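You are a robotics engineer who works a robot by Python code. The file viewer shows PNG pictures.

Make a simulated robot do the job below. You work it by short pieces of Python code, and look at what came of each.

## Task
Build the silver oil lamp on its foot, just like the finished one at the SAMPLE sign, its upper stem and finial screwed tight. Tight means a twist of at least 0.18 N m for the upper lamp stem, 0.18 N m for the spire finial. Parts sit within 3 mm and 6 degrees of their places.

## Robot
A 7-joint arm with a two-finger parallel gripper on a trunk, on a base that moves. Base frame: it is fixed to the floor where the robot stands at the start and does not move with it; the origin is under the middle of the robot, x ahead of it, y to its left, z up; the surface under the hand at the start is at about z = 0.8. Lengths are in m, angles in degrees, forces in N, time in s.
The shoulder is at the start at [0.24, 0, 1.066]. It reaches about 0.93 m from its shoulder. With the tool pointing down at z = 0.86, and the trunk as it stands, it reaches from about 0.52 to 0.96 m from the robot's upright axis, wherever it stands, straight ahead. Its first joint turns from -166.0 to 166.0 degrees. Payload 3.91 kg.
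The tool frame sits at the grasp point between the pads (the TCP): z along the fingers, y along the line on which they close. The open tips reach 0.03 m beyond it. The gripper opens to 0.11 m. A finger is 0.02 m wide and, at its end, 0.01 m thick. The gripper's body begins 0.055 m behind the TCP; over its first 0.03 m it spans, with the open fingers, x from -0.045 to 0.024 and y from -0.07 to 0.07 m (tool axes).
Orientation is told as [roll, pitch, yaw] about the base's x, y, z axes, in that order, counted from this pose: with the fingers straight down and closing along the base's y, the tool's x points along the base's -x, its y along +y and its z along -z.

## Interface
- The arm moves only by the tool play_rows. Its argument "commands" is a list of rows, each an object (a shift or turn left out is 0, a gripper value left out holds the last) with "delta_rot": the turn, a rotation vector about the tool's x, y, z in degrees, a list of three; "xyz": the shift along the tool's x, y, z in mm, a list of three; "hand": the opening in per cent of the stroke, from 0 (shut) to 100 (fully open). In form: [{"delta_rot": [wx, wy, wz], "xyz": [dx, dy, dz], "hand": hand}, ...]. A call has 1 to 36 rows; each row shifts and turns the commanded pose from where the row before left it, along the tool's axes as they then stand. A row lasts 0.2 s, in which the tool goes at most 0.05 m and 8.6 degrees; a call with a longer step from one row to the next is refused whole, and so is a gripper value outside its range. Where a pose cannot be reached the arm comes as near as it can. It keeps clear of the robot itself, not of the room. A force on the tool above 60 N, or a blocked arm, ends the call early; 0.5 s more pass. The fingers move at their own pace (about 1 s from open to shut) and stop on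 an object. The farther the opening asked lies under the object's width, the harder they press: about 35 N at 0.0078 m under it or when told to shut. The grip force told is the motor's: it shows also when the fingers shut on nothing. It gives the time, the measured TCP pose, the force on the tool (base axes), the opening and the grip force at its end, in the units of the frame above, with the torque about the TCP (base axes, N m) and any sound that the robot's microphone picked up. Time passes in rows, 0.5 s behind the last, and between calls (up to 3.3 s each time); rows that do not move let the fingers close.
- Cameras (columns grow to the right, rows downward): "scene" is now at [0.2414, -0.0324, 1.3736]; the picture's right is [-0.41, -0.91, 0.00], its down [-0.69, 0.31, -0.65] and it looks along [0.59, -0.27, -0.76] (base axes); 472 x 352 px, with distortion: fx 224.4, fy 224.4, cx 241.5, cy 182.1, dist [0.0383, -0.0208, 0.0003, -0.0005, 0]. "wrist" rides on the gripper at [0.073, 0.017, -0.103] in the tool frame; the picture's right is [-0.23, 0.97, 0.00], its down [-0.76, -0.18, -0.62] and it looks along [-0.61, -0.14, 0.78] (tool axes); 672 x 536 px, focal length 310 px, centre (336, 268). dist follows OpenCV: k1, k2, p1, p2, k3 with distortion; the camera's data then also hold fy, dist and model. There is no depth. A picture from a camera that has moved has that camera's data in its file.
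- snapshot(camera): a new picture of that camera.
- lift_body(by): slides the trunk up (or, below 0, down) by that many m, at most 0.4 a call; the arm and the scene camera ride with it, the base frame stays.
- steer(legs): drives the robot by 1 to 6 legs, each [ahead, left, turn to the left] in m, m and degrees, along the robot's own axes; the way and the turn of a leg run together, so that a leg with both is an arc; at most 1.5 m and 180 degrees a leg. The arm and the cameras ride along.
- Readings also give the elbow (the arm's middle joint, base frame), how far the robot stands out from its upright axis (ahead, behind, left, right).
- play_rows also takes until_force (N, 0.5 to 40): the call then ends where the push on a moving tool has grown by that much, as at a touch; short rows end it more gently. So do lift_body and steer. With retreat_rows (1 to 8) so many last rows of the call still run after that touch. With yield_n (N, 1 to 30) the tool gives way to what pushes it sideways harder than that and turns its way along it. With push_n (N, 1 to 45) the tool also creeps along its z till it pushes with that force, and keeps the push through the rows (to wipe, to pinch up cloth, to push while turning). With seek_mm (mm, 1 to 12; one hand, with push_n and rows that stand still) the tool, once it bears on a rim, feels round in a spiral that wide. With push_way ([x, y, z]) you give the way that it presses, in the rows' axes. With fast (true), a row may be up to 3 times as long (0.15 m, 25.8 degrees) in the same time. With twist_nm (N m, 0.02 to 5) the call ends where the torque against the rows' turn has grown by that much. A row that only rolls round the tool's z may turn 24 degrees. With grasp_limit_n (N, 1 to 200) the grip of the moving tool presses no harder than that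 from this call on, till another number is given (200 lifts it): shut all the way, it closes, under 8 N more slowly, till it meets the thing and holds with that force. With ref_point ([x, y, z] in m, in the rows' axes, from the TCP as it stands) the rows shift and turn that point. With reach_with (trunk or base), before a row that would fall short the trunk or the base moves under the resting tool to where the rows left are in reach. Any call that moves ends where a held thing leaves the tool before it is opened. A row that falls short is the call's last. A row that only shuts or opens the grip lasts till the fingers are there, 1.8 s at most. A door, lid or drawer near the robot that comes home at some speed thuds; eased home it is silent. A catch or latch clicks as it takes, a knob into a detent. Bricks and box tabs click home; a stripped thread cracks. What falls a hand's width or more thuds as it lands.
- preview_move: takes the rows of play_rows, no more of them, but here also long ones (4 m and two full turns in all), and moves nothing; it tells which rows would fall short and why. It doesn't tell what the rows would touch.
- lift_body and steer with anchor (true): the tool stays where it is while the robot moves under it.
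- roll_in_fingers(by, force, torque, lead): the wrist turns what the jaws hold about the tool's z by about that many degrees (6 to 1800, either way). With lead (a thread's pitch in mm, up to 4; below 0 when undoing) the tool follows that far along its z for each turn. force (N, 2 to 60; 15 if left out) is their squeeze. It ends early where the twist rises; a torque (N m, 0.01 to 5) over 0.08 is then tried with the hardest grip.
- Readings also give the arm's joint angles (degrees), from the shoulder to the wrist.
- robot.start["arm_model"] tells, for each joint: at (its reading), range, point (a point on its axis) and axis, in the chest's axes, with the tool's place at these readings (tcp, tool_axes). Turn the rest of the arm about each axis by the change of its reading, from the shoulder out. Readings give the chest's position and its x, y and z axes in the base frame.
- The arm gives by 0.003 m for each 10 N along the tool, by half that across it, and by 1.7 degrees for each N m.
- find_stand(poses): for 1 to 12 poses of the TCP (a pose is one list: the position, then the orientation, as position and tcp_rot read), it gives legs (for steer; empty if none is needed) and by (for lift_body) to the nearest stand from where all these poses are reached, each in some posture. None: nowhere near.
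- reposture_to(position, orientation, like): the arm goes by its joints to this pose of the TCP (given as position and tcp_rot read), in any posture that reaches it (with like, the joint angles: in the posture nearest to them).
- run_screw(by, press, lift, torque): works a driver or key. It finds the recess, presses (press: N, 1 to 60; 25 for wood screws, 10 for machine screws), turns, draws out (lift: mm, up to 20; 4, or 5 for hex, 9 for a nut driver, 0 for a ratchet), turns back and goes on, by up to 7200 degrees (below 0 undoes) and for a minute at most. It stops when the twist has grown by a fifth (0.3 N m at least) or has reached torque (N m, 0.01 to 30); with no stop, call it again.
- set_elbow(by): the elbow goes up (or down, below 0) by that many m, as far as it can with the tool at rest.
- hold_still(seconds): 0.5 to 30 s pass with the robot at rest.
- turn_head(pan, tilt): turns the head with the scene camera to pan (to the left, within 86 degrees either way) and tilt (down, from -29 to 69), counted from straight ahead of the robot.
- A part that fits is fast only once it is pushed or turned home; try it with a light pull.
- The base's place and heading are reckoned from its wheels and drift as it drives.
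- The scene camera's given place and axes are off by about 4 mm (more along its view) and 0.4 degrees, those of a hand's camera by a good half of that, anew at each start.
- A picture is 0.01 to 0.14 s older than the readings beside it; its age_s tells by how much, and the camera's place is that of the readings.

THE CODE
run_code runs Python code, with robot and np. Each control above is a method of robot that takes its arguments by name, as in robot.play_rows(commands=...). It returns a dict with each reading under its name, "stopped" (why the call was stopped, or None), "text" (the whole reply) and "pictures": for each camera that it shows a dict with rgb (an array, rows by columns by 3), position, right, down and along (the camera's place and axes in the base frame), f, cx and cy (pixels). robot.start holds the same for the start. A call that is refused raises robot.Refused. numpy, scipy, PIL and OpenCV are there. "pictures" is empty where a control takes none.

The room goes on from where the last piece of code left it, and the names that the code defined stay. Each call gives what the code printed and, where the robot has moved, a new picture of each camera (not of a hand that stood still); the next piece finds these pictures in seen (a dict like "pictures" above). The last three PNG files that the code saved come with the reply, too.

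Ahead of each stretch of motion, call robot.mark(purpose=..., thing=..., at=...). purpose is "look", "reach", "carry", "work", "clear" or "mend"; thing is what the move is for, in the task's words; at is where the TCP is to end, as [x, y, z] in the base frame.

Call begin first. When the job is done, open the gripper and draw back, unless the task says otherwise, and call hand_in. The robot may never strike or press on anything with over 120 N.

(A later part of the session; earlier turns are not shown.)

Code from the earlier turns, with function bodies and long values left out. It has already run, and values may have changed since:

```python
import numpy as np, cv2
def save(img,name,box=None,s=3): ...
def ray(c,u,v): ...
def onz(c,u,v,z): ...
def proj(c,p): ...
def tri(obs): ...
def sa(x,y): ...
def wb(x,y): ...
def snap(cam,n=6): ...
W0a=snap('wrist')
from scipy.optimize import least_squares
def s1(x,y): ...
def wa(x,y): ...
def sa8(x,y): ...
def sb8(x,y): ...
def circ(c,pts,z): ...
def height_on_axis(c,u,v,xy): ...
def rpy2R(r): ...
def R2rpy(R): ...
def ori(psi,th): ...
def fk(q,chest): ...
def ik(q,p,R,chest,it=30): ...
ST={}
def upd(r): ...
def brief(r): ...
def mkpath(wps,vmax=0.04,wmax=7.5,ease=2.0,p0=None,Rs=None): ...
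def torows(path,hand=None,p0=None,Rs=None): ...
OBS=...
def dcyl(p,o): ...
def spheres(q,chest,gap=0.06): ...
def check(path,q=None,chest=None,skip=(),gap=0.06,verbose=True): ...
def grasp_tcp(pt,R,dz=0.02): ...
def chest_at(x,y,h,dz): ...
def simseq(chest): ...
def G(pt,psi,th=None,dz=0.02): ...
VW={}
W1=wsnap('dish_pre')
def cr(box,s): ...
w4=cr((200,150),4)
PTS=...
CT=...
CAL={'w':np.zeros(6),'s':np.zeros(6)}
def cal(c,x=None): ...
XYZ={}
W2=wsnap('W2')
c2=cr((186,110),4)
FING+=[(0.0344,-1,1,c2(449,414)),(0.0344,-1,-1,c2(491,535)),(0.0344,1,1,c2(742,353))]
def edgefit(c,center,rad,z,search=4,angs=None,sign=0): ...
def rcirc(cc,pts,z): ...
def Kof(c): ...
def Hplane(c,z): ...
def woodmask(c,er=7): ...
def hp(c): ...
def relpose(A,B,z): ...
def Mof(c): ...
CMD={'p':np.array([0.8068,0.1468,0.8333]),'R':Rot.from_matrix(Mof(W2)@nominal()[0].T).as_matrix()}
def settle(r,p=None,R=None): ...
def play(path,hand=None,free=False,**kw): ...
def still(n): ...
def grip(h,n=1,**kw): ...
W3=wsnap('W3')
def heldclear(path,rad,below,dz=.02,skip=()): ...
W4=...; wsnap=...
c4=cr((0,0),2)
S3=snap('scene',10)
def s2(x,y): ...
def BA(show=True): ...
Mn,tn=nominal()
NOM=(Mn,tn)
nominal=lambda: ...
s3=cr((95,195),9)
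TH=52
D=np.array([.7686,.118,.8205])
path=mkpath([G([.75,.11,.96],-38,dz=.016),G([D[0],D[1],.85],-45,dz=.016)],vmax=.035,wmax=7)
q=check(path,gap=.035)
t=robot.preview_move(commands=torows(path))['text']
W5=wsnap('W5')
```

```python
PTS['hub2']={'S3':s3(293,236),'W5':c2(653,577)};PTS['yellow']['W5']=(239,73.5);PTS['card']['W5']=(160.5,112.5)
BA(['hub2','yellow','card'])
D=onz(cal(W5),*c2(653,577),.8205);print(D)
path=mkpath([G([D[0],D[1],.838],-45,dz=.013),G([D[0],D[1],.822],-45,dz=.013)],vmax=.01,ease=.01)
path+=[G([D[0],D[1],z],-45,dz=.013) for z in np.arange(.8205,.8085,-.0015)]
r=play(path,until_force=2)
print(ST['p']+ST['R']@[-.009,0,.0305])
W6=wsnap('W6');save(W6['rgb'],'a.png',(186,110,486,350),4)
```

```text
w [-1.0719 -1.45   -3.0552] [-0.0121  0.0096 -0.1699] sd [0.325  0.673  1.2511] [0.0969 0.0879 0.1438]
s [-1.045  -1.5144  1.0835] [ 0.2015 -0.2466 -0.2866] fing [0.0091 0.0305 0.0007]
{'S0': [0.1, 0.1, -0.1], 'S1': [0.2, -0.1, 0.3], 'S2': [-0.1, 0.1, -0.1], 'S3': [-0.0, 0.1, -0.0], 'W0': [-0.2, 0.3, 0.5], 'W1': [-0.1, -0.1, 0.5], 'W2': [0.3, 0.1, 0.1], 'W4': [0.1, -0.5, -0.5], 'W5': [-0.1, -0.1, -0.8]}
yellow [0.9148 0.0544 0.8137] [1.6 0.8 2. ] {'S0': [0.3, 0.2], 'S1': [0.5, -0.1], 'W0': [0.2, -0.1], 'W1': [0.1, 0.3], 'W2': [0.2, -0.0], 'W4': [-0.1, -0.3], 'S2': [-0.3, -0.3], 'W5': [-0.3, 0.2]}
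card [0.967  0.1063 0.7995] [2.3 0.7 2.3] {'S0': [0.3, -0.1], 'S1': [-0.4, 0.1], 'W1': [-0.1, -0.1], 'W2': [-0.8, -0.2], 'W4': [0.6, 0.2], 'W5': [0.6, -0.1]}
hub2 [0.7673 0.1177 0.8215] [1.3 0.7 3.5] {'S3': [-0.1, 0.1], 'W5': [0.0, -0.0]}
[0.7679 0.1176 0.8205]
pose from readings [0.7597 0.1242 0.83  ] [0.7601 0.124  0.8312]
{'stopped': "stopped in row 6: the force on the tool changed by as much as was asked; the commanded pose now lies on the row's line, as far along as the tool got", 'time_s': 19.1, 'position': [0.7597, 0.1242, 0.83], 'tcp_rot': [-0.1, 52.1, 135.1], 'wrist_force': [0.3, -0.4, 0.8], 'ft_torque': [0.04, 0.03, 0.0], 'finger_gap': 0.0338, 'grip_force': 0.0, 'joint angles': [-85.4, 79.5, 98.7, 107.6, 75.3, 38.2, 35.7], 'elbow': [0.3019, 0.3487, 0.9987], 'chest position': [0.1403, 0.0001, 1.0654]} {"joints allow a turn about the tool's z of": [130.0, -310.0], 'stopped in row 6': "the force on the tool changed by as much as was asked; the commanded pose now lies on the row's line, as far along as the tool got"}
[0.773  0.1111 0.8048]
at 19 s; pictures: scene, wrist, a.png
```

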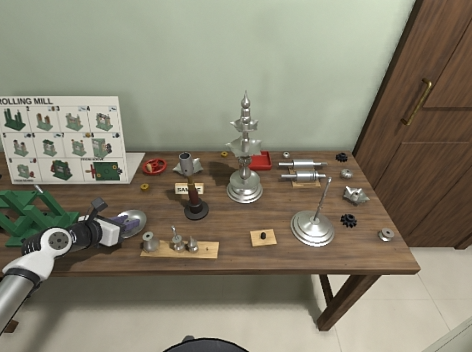

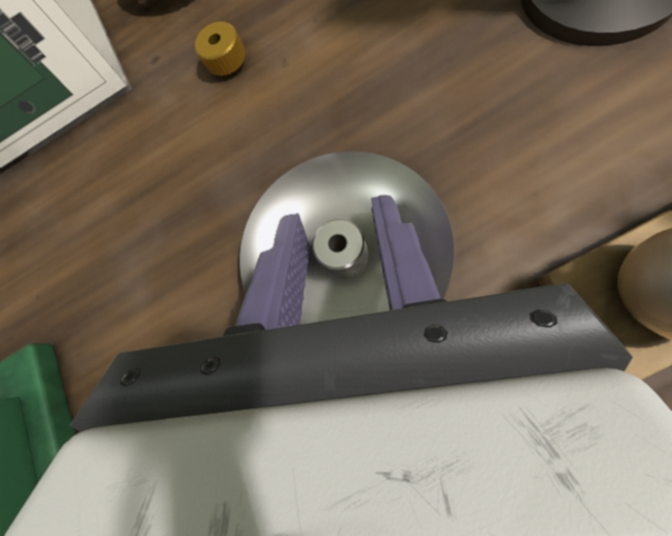

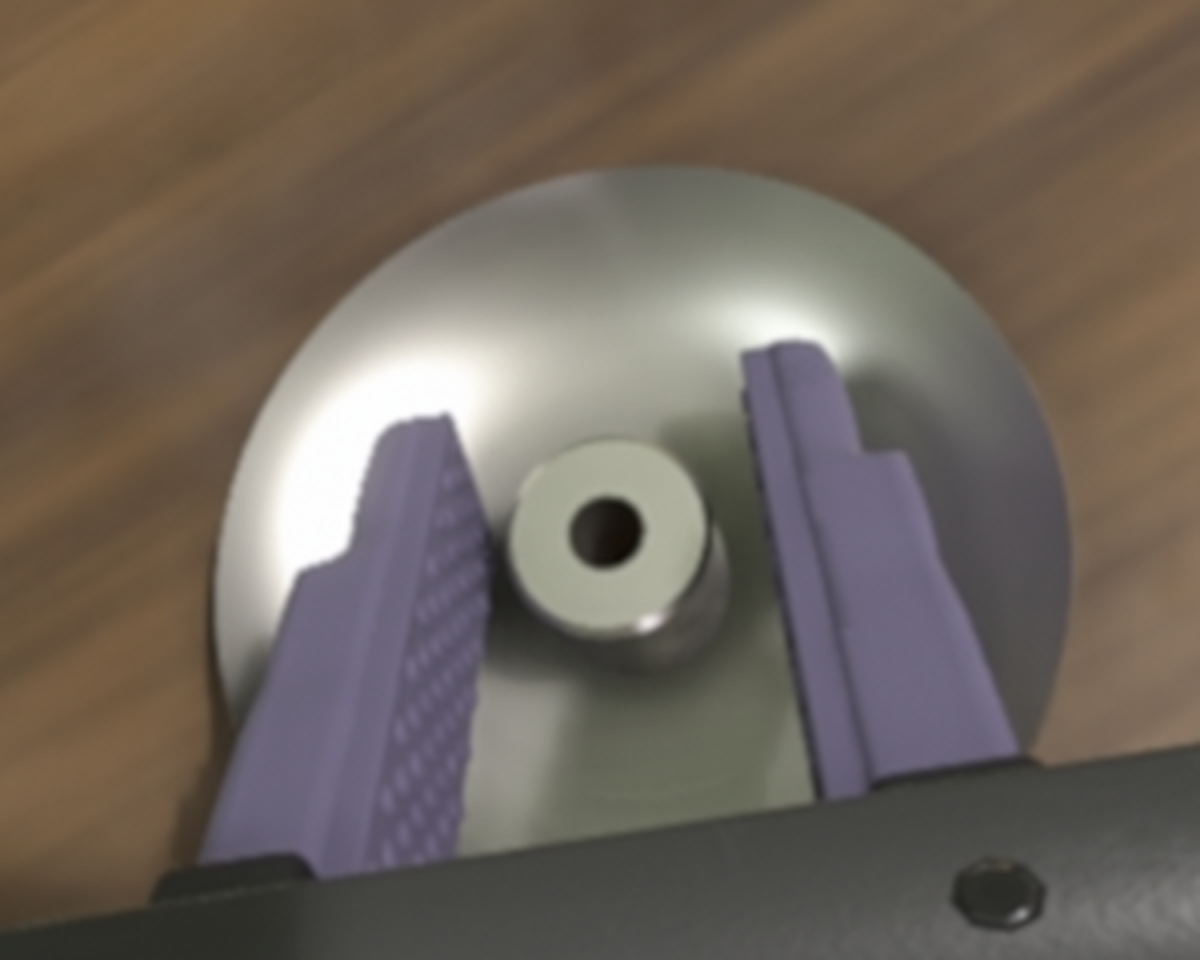

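```python
print(relpose(W5,W6,.795),onz(cal(W6),*c2(606,533),.8205))
r=grip(0,n=4,grasp_limit_n=18)
W7=wsnap('W7');save(W7['rgb'],'a.png',(186,110,486,350),4)
print(relpose(W6,W7,.795),(W7['position']-W6['position'])*1e3)
```

```text
(array([ 0.1529,  0.1244, -0.5905]), array([ 0.0638, -0.0436,  0.0509]), 49861, np.float64(0.2955128174081178)) [0.7677 0.1174 0.8205]
reading-cmd [-0.3  0.2 -0.6] cam-cmd [ 0.2 -0.1  0.6] fk-cmd [ 0.2 -0.4 -1. ] rot [-0.06  0.05 -0.  ]
{'stopped': None, 'time_s': 20.6, 'position': [0.7596, 0.1243, 0.83], 'tcp_rot': [0.0, 52.1, 135.2], 'wrist_force': [-0.1, 0.2, -0.6], 'ft_torque': [-0.01, 0.02, -0.01], 'finger_gap': 0.0228, 'grip_force': 17.2, 'joint angles': [-85.4, 79.5, 98.7, 107.6, 75.2, 38.2, 35.7], 'elbow': [0.3019, 0.3487, 0.9987], 'chest position': [0.1403, 0.0001, 1.0654]} {'mean force': [0.08, 0.16, 0.23], "joints allow a turn about the tool's z of": [130.0, -310.0]}
(array([-0.0601,  0.0488, -0.0479]), array([-0.0118, -0.004 , -0.0052]), 67855, np.float64(0.16517478061483443)) [0.0838 0.1338 0.0159]
at 21 s; pictures: scene, wrist, a.png
```

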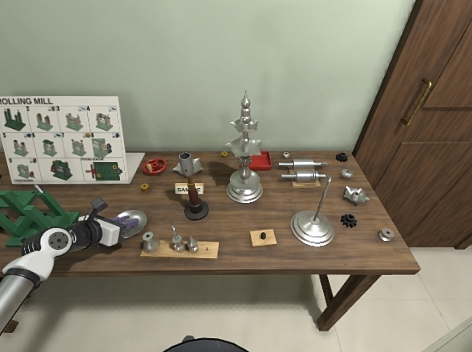

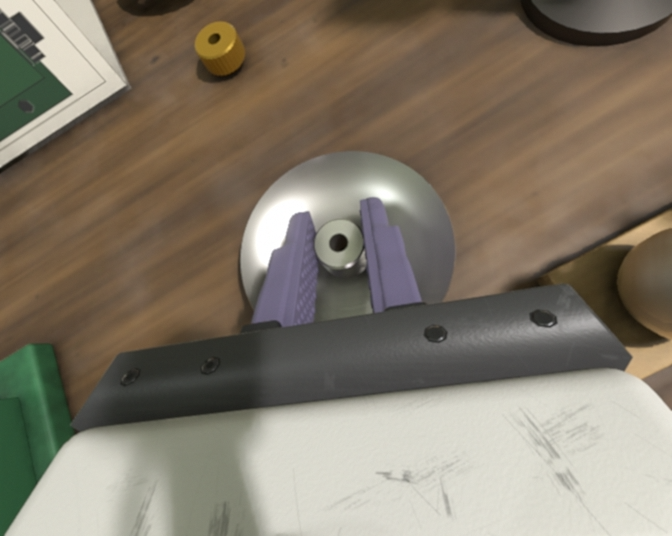

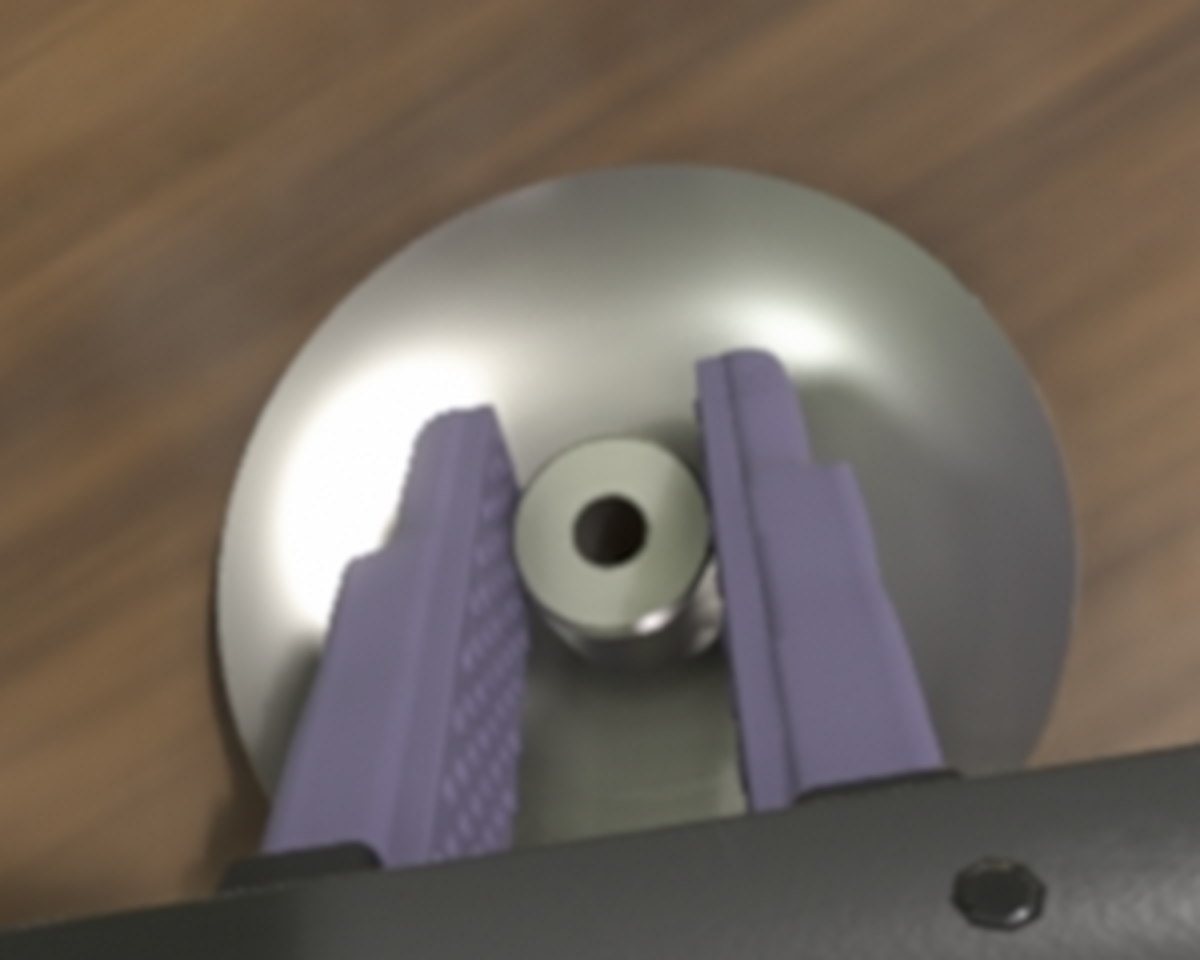

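```python
UP_T=ST['Re'].T@[0,0,1.]
def hole(c,uv,rad=14,thr=None):
    g=c['rgb'].astype(float).mean(2);u0,v0=uv
    for it in range(3):
        vv,uu=np.mgrid[:g.shape[0],:g.shape[1]];d=np.hypot(uu-u0,vv-v0)
        out=np.median(g[(d>rad-2)&(d<=rad)]);ins=np.percentile(g[d<rad*.5],90)
        w=np.clip((out*.8+ins*.2-g)/((out-ins)*.6),0,1)*(d<=rad);u0,v0=(w*uu).sum()/w.sum(),(w*vv).sum()/w.sum()
    return np.array([u0,v0]),2*np.sqrt(w.sum()/np.pi)
print(hole(W7,c2(610,530)))
path=mkpath([(ST['p']+[0,0,.015],ST['R'])],vmax=.008)
r=play(path+[path[-1]]*3)
W8=wsnap('W8');save(W8['rgb'],'a.png',(186,110,486,350),4);print(hole(W8,c2(610,530)))
```

```text
(array([338.6854, 242.5701]), np.float64(18.906975291725946))
reading-cmd [1.5 0.3 0.9] cam-cmd [1.1 1.1 0.5] fk-cmd [ 1.5  1.4 -0.4] rot [0.06 0.05 0.05]
{'stopped': None, 'time_s': 22.1, 'position': [0.7614, 0.1244, 0.8465], 'tcp_rot': [0.0, 52.1, 135.2], 'wrist_force': [0.5, -0.1, -0.7], 'ft_torque': [0.0, 0.02, -0.01], 'finger_gap': 0.0228, 'grip_force': 18.1, 'joint angles': [-85.4, 80.8, 97.3, 108.0, 74.3, 39.0, 34.8], 'elbow': [0.3016, 0.3512, 1.004], 'chest position': [0.1404, 0.0001, 1.0653]} {'mean force': [-0.2, 0.07, -1.25], "joints allow a turn about the tool's z of": [140.0, -300.0]}
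(array([338.7166, 242.5855]), np.float64(18.960609018491702))
at 22 s; pictures: scene, wrist, a.png
```

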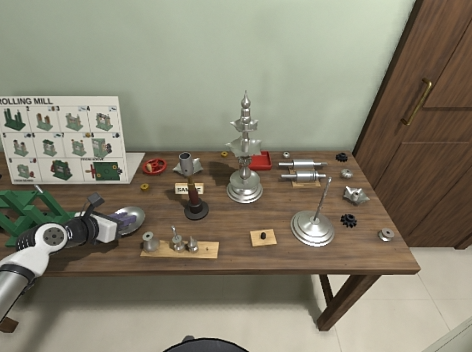

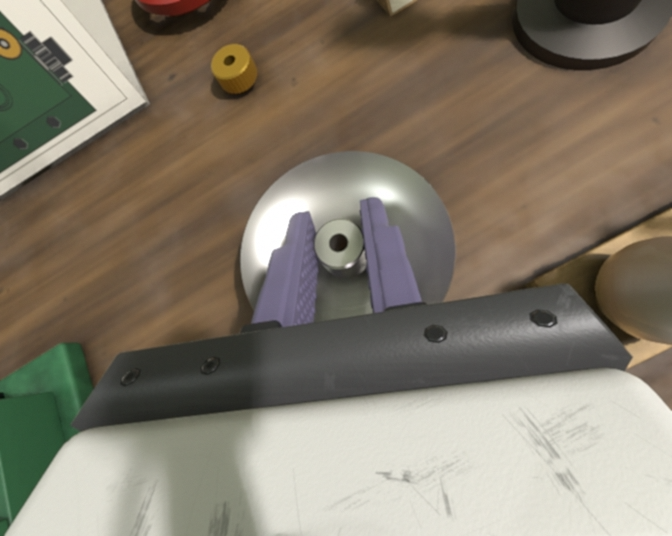

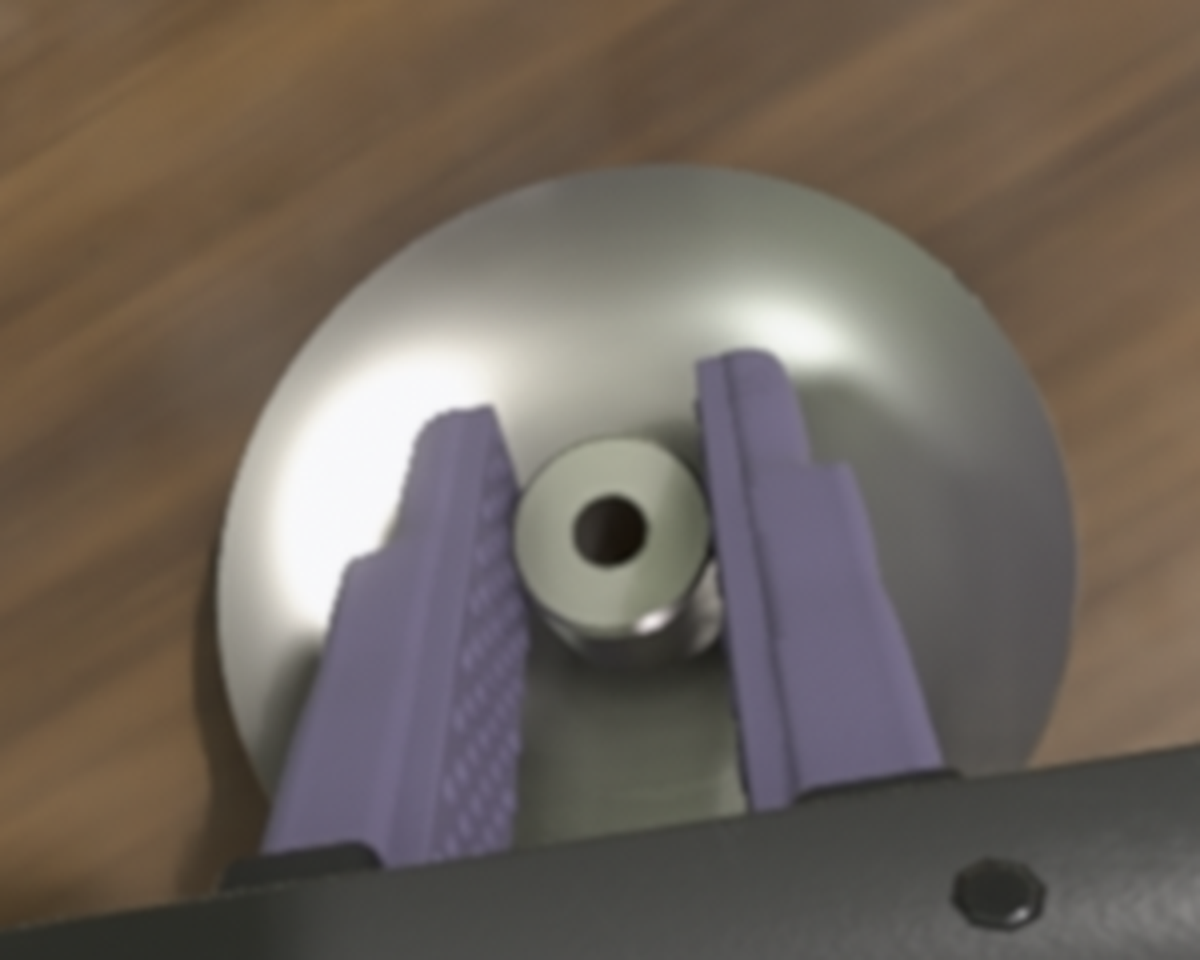

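```python
ST['p']=np.array([0.7607,0.1248,0.8458]);ST['R']=ori(-45,52)
DZ=.013
path=mkpath([G([.7679,.1176,.88],-45,dz=DZ),G([.72,.075,1.0],-52,dz=DZ),G([.61,-.08,1.07],-72,dz=DZ),G([.535,-.25,1.07],-88,dz=DZ)],vmax=.028,wmax=5,ease=4)
q=check(path,gap=.023);heldclear(path,.056,.028,DZ)
t=robot.preview_move(commands=torows(path))['text'];print(t)
if t.startswith('every'):
    robot.mark(purpose="carry",thing="drip dish of the lamp",at=[float(x) for x in G([.529,-.396,.865],-90,dz=DZ)[0]])
    r=play(path)
    W9=wsnap('W9');save(W9['rgb'],'a.png',(0,0,672,400),2);print(hole(W9,c2(610,530)))
```

```text
rows 24 ikerr 0.0001 q [-59. 108.  70. 137.  54.  38.  11.] elbow [0.4427 0.2727 1.1902] [((0.036, 'body', 0), 'vase'), ((0.071, 'finger', 12), 'torch'), ((0.075, 'body', 2), 'green'), ((0.108, 'body', 1), 'stem')]
held [((0.036, 12), 'torch'), ((0.052, 4), 'vase'), ((0.082, 8), 'stem'), ((0.091, 23), 'rod')]
every row is in reach
reading-cmd [-0.7 -1.  -0.1] cam-cmd [0.3 1.6 0.6] fk-cmd [-0.3  0.2 -1.5] rot [0.46 0.08 0.54]
{'stopped': None, 'time_s': 27.4, 'position': [0.5339, -0.2408, 1.0779], 'tcp_rot': [0.2, 51.7, 92.6], 'wrist_force': [0.2, -0.5, -1.7], 'ft_torque': [0.01, 0.0, 0.0], 'finger_gap': 0.0228, 'grip_force': 17.8, 'joint angles': [-59.0, 108.5, 69.7, 137.1, 54.8, 38.3, 10.1], 'elbow': [0.441, 0.2703, 1.1917], 'chest position': [0.1403, 0.0001, 1.0648]} {"joints allow a turn about the tool's z of": [180.0, -200.0]}
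(array([337.9878, 242.3065]), np.float64(18.740438929145515))
at 27 s; pictures: scene, wrist, a.png
```

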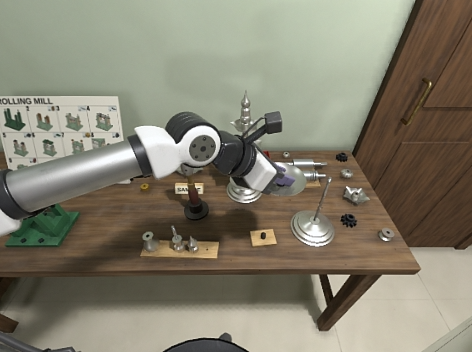

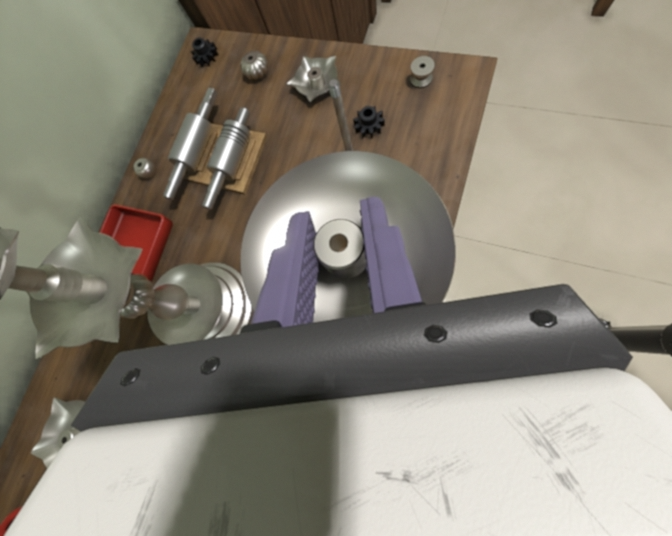

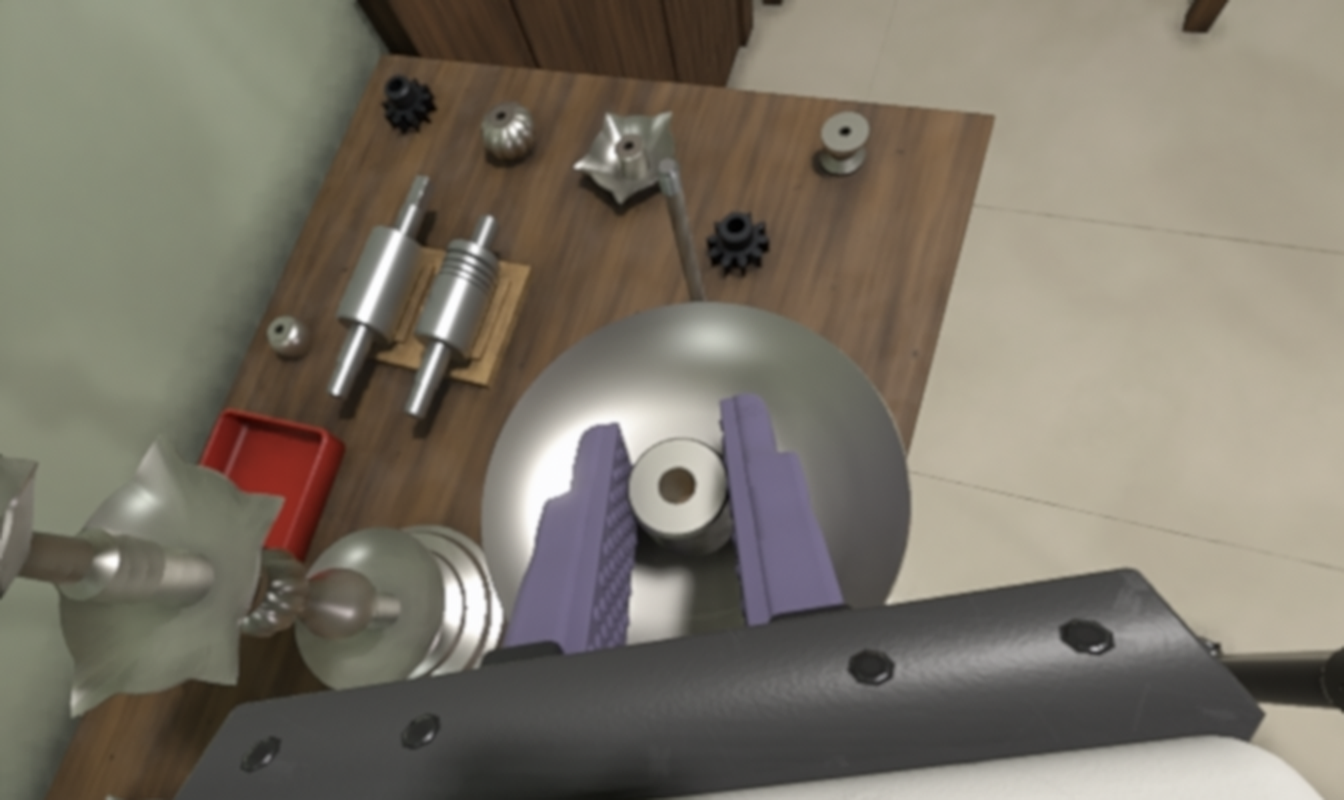

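```python
save(W9['rgb'],'a.png',(230,40,450,160),6)
save(W9['rgb'],'b.png',(0,205,260,365),5)
save(S3['rgb'],'c.png',(275,145,425,280),8)
```

```text
at 27 s; pictures: a.png, b.png, c.png
```

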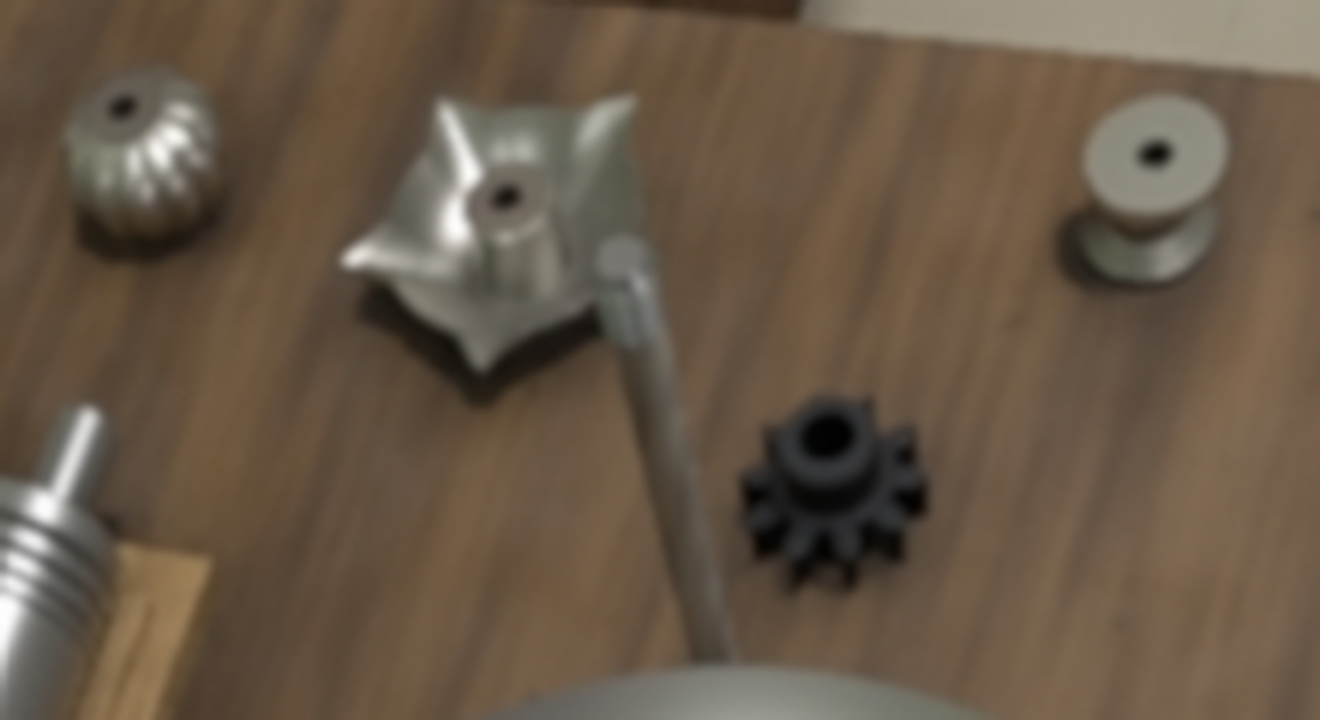

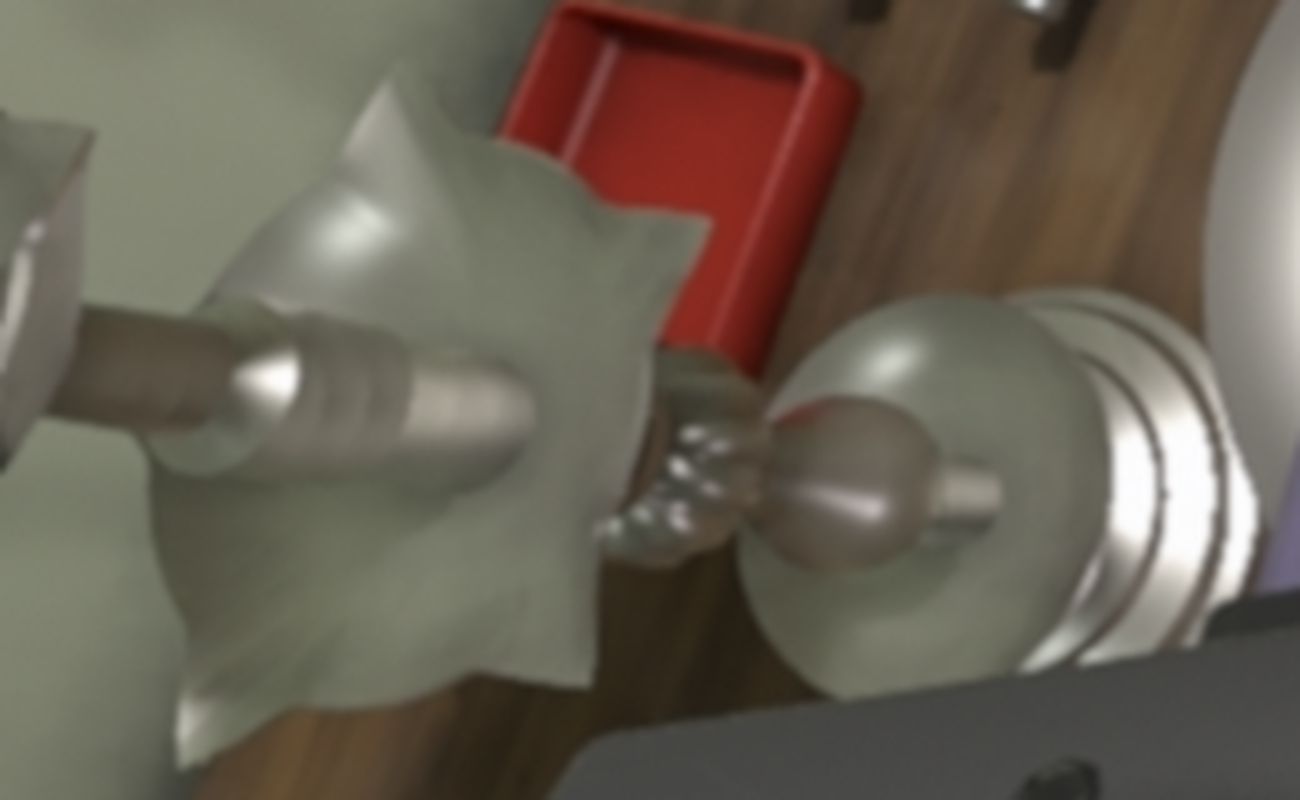

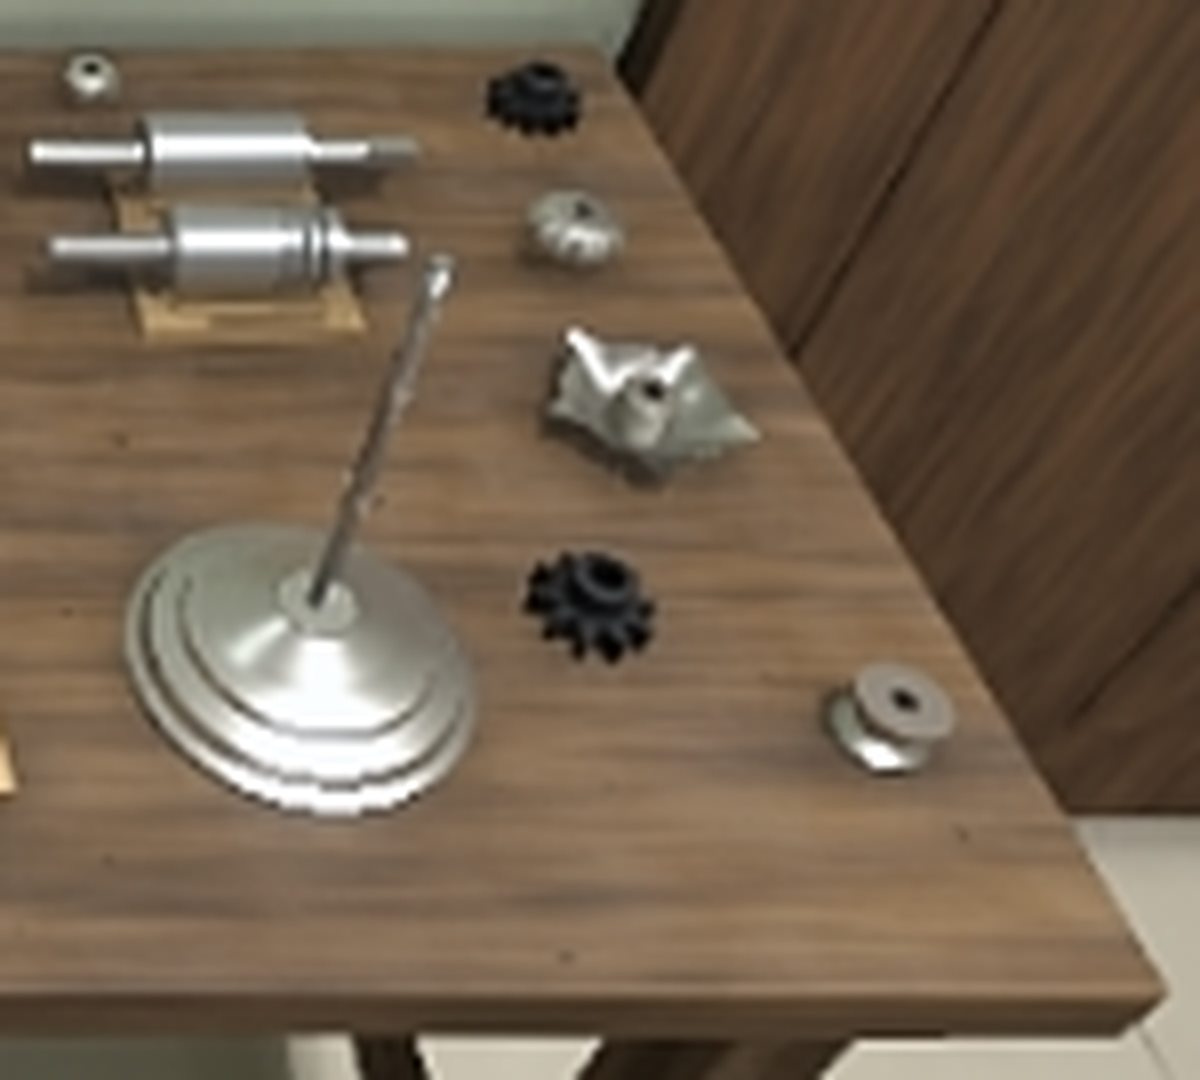

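```python
c9=cr((230,40),6);s3c=cr((275,145),8);c9b=cr((0,205),5)
PTS['rod']={'S0':sb8(481,298),'S3':s3c(442,262),'W9':c9(621,258)}
PTS['rib']={'S0':sb8(624,254),'S3':s3c(583,210),'W9':c9(122,106)}
PTS['sbowl']={'S0':sb8(685,433),'S3':s3c(652,389),'W9':c9(506,196)}
PTS['spool']={'S0':sb8(921,736),'S3':s3c(904,700),'W9':c9(1155,153)}
PTS['bead']={'S0':sb8(130,116),'S3':s3c(91,68),'W9':c4(279,329)}
PTS['gear']={'S0':sb8(632,617),'S3':s3c(607,574),'W9':c9(826,434)}
PTS['corner']={'S3':s3c(1168,990),'W9':c4(994,115)}
PTS['knotC']={'S3':s3c(963,834),'W9':c4(901,151)}
PTS['knotD']={'S3':s3c(566,957),'W9':c4(915,353)}
PTS['yellow']['W8']=(229.5,60);PTS['yellow']['W6']=(214,38.7);PTS['hub2']['W6']=c2(606,533)
BA(['rod','rib','sbowl','spool','bead','gear','corner','knotC','knotD','hub2','knotA','vase','stemtip','fintip','boardA','yellow'])
def calv(c):
    d=cal(c);d['position']=d['position']+c.get('dpos',0);return d
print('foot top',height_on_axis(calv(S3),*s3c(317,603),XYZ['rod'][:2]))
print('foot',rcirc(calv(S3),[s3c(*p) for p in [(125,640),(170,730),(330,815),(440,775),(477,695),(420,585),(165,560)]],.80))
for z in (.98,.99,1.0): print(z,rcirc(calv(W9),[c9b(*p) for p in [(398,62),(714,215),(592,688),(180,770)]],z))
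print('sample dish',[rcirc(calv(W9),[c9b(*p) for p in [(950,295),(1050,335),(1112,480),(1080,600),(770,640),(790,370)]],z) for z in (.84,.85)])
for z in (.84,.85): print(rcirc(calv(W0a),[wa(*p) for p in [(145,350),(250,268),(380,285),(560,400),(620,490),(480,573),(190,440)]],z))
```

```text
w [-1.1132 -1.1694 -3.453 ] [ 0.0113  0.0172 -0.1564] sd [0.3143 0.5923 1.1682] [0.0893 0.0848 0.13  ]
s [-0.2758 -1.8723  1.5558] [ 0.1687 -0.3316 -0.2684] fing [0.0091 0.0302 0.0008]
{'S0': [0.1, 0.1, -0.1], 'S1': [0.3, -0.2, 0.4], 'S2': [-0.1, 0.1, -0.1], 'S3': [0.0, 0.2, -0.1], 'W0': [-0.2, 0.2, 0.4], 'W1': [-0.2, -0.1, 0.5], 'W2': [0.2, 0.1, 0.2], 'W4': [-0.0, -0.5, -0.6], 'W5': [-0.3, -0.2, -0.6], 'W6': [-0.1, -0.0, -0.5], 'W8': [0.4, 0.6, 0.2], 'W9': [-0.0, -0.1, 0.1]}
vase [0.6516 0.0596 0.8693] [1.1 0.8 2. ] {'S0': [-0.0, 0.1], 'S1': [0.2, -0.2], 'W0': [0.0, -0.0], 'S2': [0.0, 0.1]}
stemtip [ 0.6191 -0.0092  0.9131] [1.  1.3 2.2] {'S0': [0.0, -0.8], 'W0': [0.0, -0.2]}
fintip [ 0.6008 -0.043   0.8757] [0.8 1.  1.9] {'S0': [0.0, 0.1], 'W0': [0.0, 0.1], 'W4': [0.0, -0.0]}
yellow [0.9139 0.0546 0.8147] [1.5 0.8 1.7] {'S0': [0.3, 0.2], 'S1': [0.6, -0.2], 'W0': [0.1, -0.1], 'W1': [0.2, 0.3], 'W2': [0.2, -0.1], 'W4': [-0.1, -0.2], 'S2': [-0.2, -0.2], 'W5': [-0.2, 0.1], 'W8': [-0.2, 0.0], 'W6': [0.0, 0.2]}
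knotA [0.8793 0.0356 0.7957] [1.6 1.2 2.3] {'W0': [-0.3, 0.1], 'W1': [-0.0, -0.5], 'W2': [0.1, 0.3], 'W4': [-0.2, 0.3]}
boardA [ 0.5954 -0.1139  0.8096] [0.9 1.2 2.1] {'S0': [-0.2, 0.1], 'S1': [0.1, -0.5], 'W0': [-0.1, -0.5], 'W4': [-0.1, -0.2]}
hub2 [0.7668 0.1179 0.8221] [1.2 0.6 3.3] {'S3': [-0.0, 0.1], 'W5': [-0.0, 0.1], 'W6': [-0.0, -0.1]}
rod [ 0.5352 -0.3956  1.0077] [1.  2.7 2.9] {'S0': [0.0, 0.0], 'S3': [0.1, -0.1], 'W9': [0.0, 0.0]}
rib [ 0.6822 -0.6613  0.8199] [3.6 7.7 6.6] {'S0': [0.0, 0.1], 'S3': [-0.0, -0.1], 'W9': [0.0, 0.0]}
sbowl [ 0.5812 -0.6079  0.8165] [1.8 5.4 5.3] {'S0': [-0.0, 0.2], 'S3': [-0.1, 0.0], 'W9': [-0.0, -0.1]}
spool [ 0.4242 -0.5757  0.8178] [1.1 3.6 3.8] {'S0': [-0.0, -0.1], 'S3': [0.1, -0.0], 'W9': [0.0, 0.1]}
bead [ 0.8941 -0.5245  0.7993] [17.5 14.4 17.9] {'S0': [-0.3, -0.0], 'S3': [-0.1, 0.2], 'W9': [0.0, -0.2]}
gear [ 0.5097 -0.5157  0.8207] [1.1 3.6 4.3] {'S0': [0.1, -0.1], 'S3': [-0.0, 0.0], 'W9': [0.0, 0.1]}
corner [ 0.3143 -0.5848  0.793 ] [1.7 3.6 3.9] {'S3': [-0.1, 0.1], 'W9': [-0.0, -0.1]}
knotC [ 0.3825 -0.5705  0.794 ] [1.4 3.8 4.2] {'S3': [-0.0, 0.0], 'W9': [-0.0, -0.0]}
knotD [ 0.4016 -0.4079  0.7954] [1.1 2.3 4. ] {'S3': [-0.0, 0.0], 'W9': [0.0, -0.0]}
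foot top [ 0.5351 -0.3956  0.8348]
foot [ 0.5344 -0.3969  0.0646]
0.98 [ 0.7787 -0.2725  0.067 ]
0.99 [ 0.7669 -0.2695  0.064 ]
1.0 [ 0.7552 -0.2665  0.061 ]
sample dish [array([ 0.7769, -0.2708,  0.0535]), array([ 0.7698, -0.269 ,  0.0521])]
[ 0.7762 -0.2896  0.0557]
[ 0.7693 -0.2755  0.0541]
at 27 s; pictures: none, as the robot has not moved
```

```python
def intool(c,p): return c['tR'].T@(np.array(p)-c['position'])+NOM[1]
Hw=onz(cal(W7),338.685,242.57,.8225);Ht=intool(W7,Hw);print('hole top in tool',Ht*1e3,UP_T)
ROD=np.array([.535,-.3962,1.007])
def H(pt,psi,th=None,ht=None):
    R=ori(psi,TH if th is None else th);return (np.array(pt,float)-R@(Ht if ht is None else ht),R)
TH=52.1
path=mkpath([H([.535,-.308,1.048],-90)],vmax=.02,wmax=4)
r=play(path)
W10=wsnap('W10');print(hole(W10,c2(610,530)));print(proj(cal(W10),ROD))
save(W10['rgb'],'a.png',(280,100,400,280),6)
```

```text
hole top in tool [-0.6738  0.2031 12.3381] [ 0.7887  0.0001 -0.6148]
reading-cmd [ 1.1 -0.1  0.6] cam-cmd [ 1.5 -1.   2. ] fk-cmd [-0.  -0.1  0.8] rot [ 0.13 -0.05  0.16]
{'stopped': None, 'time_s': 28.9, 'position': [0.5363, -0.2988, 1.0567], 'tcp_rot': [0.1, 52.0, 90.2], 'wrist_force': [0.4, 0.3, -1.3], 'ft_torque': [0.05, 0.02, -0.04], 'finger_gap': 0.0228, 'grip_force': 16.9, 'joint angles': [-46.7, 109.2, 76.3, 134.1, 65.5, 34.1, 1.6], 'elbow': [0.4961, 0.2206, 1.1949], 'chest position': [0.1396, 0.0003, 1.0677]} {"joints allow a turn about the tool's z of": [180.0, -190.0]}
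(array([337.9869, 242.2432]), np.float64(18.41655792456604))
[[331.9113 134.2761]]
at 29 s; pictures: scene, wrist, a.png
```

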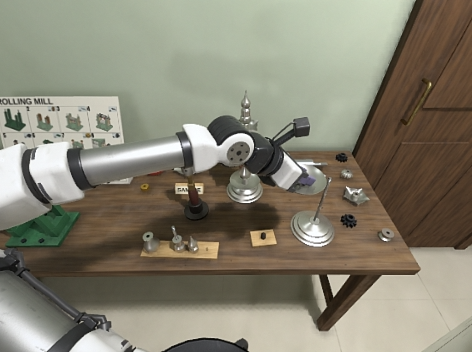

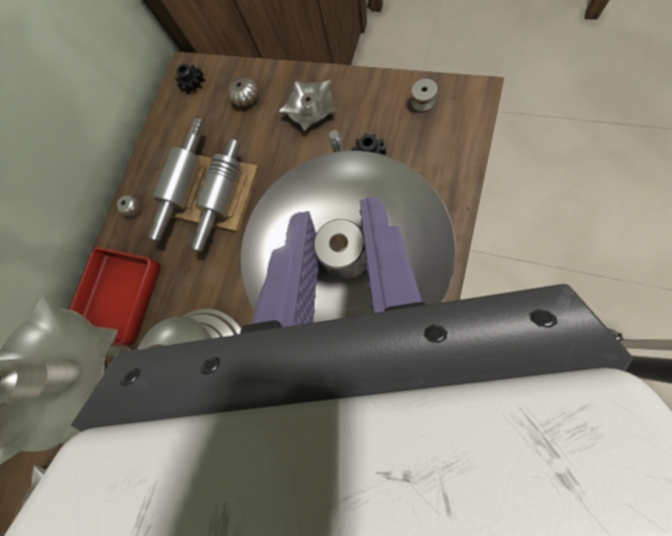

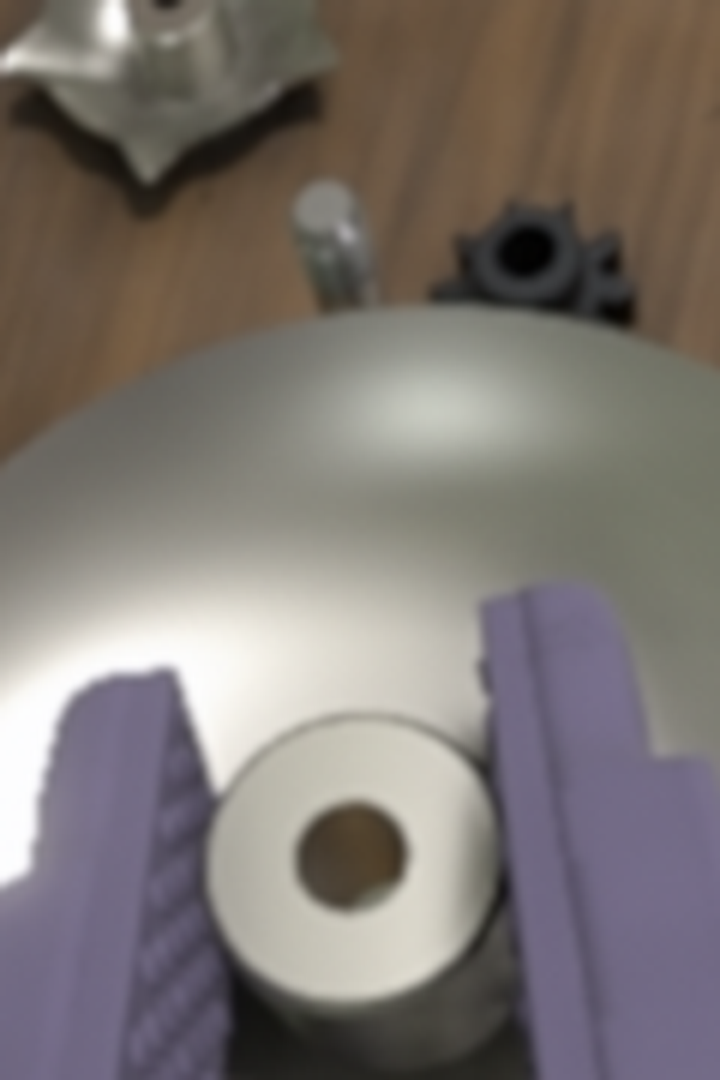

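```python
c10=cr((280,100),6)
def dark(c,uv,rad=4):
    g=c['rgb'].astype(float).mean(2);u0,v0=uv;vv,uu=np.mgrid[:g.shape[0],:g.shape[1]]
    for it in range(4):
        m=np.hypot(uu-u0,vv-v0)<=rad;lo,hi=g[m].min(),np.percentile(g[m],70)
        w=np.clip((lo*.3+hi*.7)-g,0,None)*m;u0,v0=(w*uu).sum()/w.sum(),(w*vv).sum()/w.sum()
    return (u0,v0)
def addpts(v,names,rad=4):
    for n in names:
        uv=proj(cal(VW[v]),XYZ[n])[0];d=dark(VW[v],uv,rad);print(n,np.round(uv,1),np.round(np.array(d)-uv,1));PTS[n][v]=d
addpts('W10',['rib','sbowl','spool','bead'])
PTS['rod']['W10']=c10(323,205);PTS['gear']['W10']=c10(523,251)
BA(['rod','rib','sbowl','spool','bead','gear'])
print(relpose(W9,W10,.795))
```

```text
rib [237.6  84.9] [ 0.9 -0.8]
sbowl [306.5  99.2] [ 1.1 -0.4]
spool [422.5  89.1] [ 1.5 -0.4]
bead [122.7 201.6] [0.1 0.7]
w [-1.1635 -1.1353 -3.4974] [ 0.016   0.0323 -0.1514] sd [0.3068 0.5898 1.1617] [0.0893 0.082  0.128 ]
s [-0.2394 -1.5243  1.4121] [ 0.2068 -0.3343 -0.2775] fing [0.0091 0.0301 0.0008]
{'S0': [0.1, 0.1, -0.1], 'S1': [0.2, -0.2, 0.3], 'S2': [-0.1, 0.1, -0.1], 'S3': [-0.0, 0.1, -0.0], 'W0': [-0.3, 0.2, 0.5], 'W1': [-0.2, -0.1, 0.5], 'W10': [0.6, 0.1, -0.2], 'W2': [0.2, 0.1, 0.2], 'W4': [0.0, -0.5, -0.6], 'W5': [-0.3, -0.2, -0.6], 'W6': [-0.1, -0.0, -0.5], 'W8': [0.5, 0.6, 0.2], 'W9': [-0.7, -0.2, 0.2]}
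rod [ 0.5344 -0.3948  1.0087] [0.9 2.2 2.6] {'S0': [0.1, 0.0], 'S3': [0.1, -0.1], 'W9': [-0.0, 0.0], 'W10': [0.0, 0.1]}
rib [ 0.6799 -0.6583  0.8229] [3.2 6.9 6.1] {'S0': [0.1, 0.1], 'S3': [0.0, -0.1], 'W9': [0.1, -0.2], 'W10': [-0.2, 0.2]}
sbowl [ 0.5797 -0.6052  0.8193] [1.6 4.6 4.7] {'S0': [-0.0, 0.2], 'S3': [-0.1, 0.0], 'W9': [0.1, -0.1], 'W10': [-0.2, 0.0]}
spool [ 0.4236 -0.5736  0.82  ] [1.1 3.  3.3] {'S0': [-0.0, -0.1], 'S3': [0.1, -0.0], 'W9': [0.2, 0.1], 'W10': [-0.2, -0.0]}
bead [ 0.8823 -0.5151  0.8112] [9.1 7.  9.3] {'S0': [-0.3, -0.2], 'S3': [-0.2, 0.0], 'W9': [-0.0, -0.1], 'W10': [0.1, -0.1]}
gear [ 0.509  -0.5143  0.8225] [1.  2.9 3.8] {'S0': [0.1, -0.1], 'S3': [-0.0, 0.0], 'W9': [-0.1, 0.1], 'W10': [0.1, -0.1]}
(array([-0.0576, -1.5388,  0.1768]), array([ 0.2148, -0.0471,  0.266 ]), 10690, np.float64(0.296107457057199))
at 29 s; pictures: none, as the robot has not moved
```

```python
ct=cal(CT);o,d=ray(ct,337.99,242.27);Ht=o+d*np.dot(Ht-o,UP_T)/np.dot(d,UP_T);print(Ht*1e3)
ROD=np.array([.5339,-.3954,1.008])
path=mkpath([H([ROD[0],-.36,1.047],-90),H([ROD[0],ROD[1],1.041],-90)],vmax=.018,wmax=4)
r=play(path)
W11=wsnap('W11');S4=snap('scene',16)
save(W11['rgb'],'a.png',(300,205,380,285),9)
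save(S4['rgb'],'b.png',(290,130,370,250),9)
print(relpose(W10,W11,.795))
```

```text
[-0.5649 -0.0992 12.4778]
reading-cmd [ 0.6 -1.2 -0.1] cam-cmd [ 2.2 -1.2 -0.3] fk-cmd [ 0.7 -0.8 -0.8] rot [ 0.14 -0.02  0.26]
{'stopped': None, 'time_s': 30.7, 'position': [0.5344, -0.3871, 1.049], 'tcp_rot': [0.1, 51.9, 90.3], 'wrist_force': [0.1, 0.0, -1.3], 'ft_torque': [0.03, 0.0, -0.02], 'finger_gap': 0.0228, 'grip_force': 17.1, 'joint angles': [-29.0, 107.3, 80.1, 126.7, 82.2, 36.3, -15.2], 'elbow': [0.5562, 0.1374, 1.1803], 'chest position': [0.1402, 0.0005, 1.0665]} {"joints allow a turn about the tool's z of": [180.0, -170.0]}
(array([-0.7058, -1.1764, -0.7177]), array([-0.0123, -0.0581, -0.0033]), 10006, np.float64(0.6036607648002754))
at 31 s; pictures: scene, wrist, a.png, b.png
```

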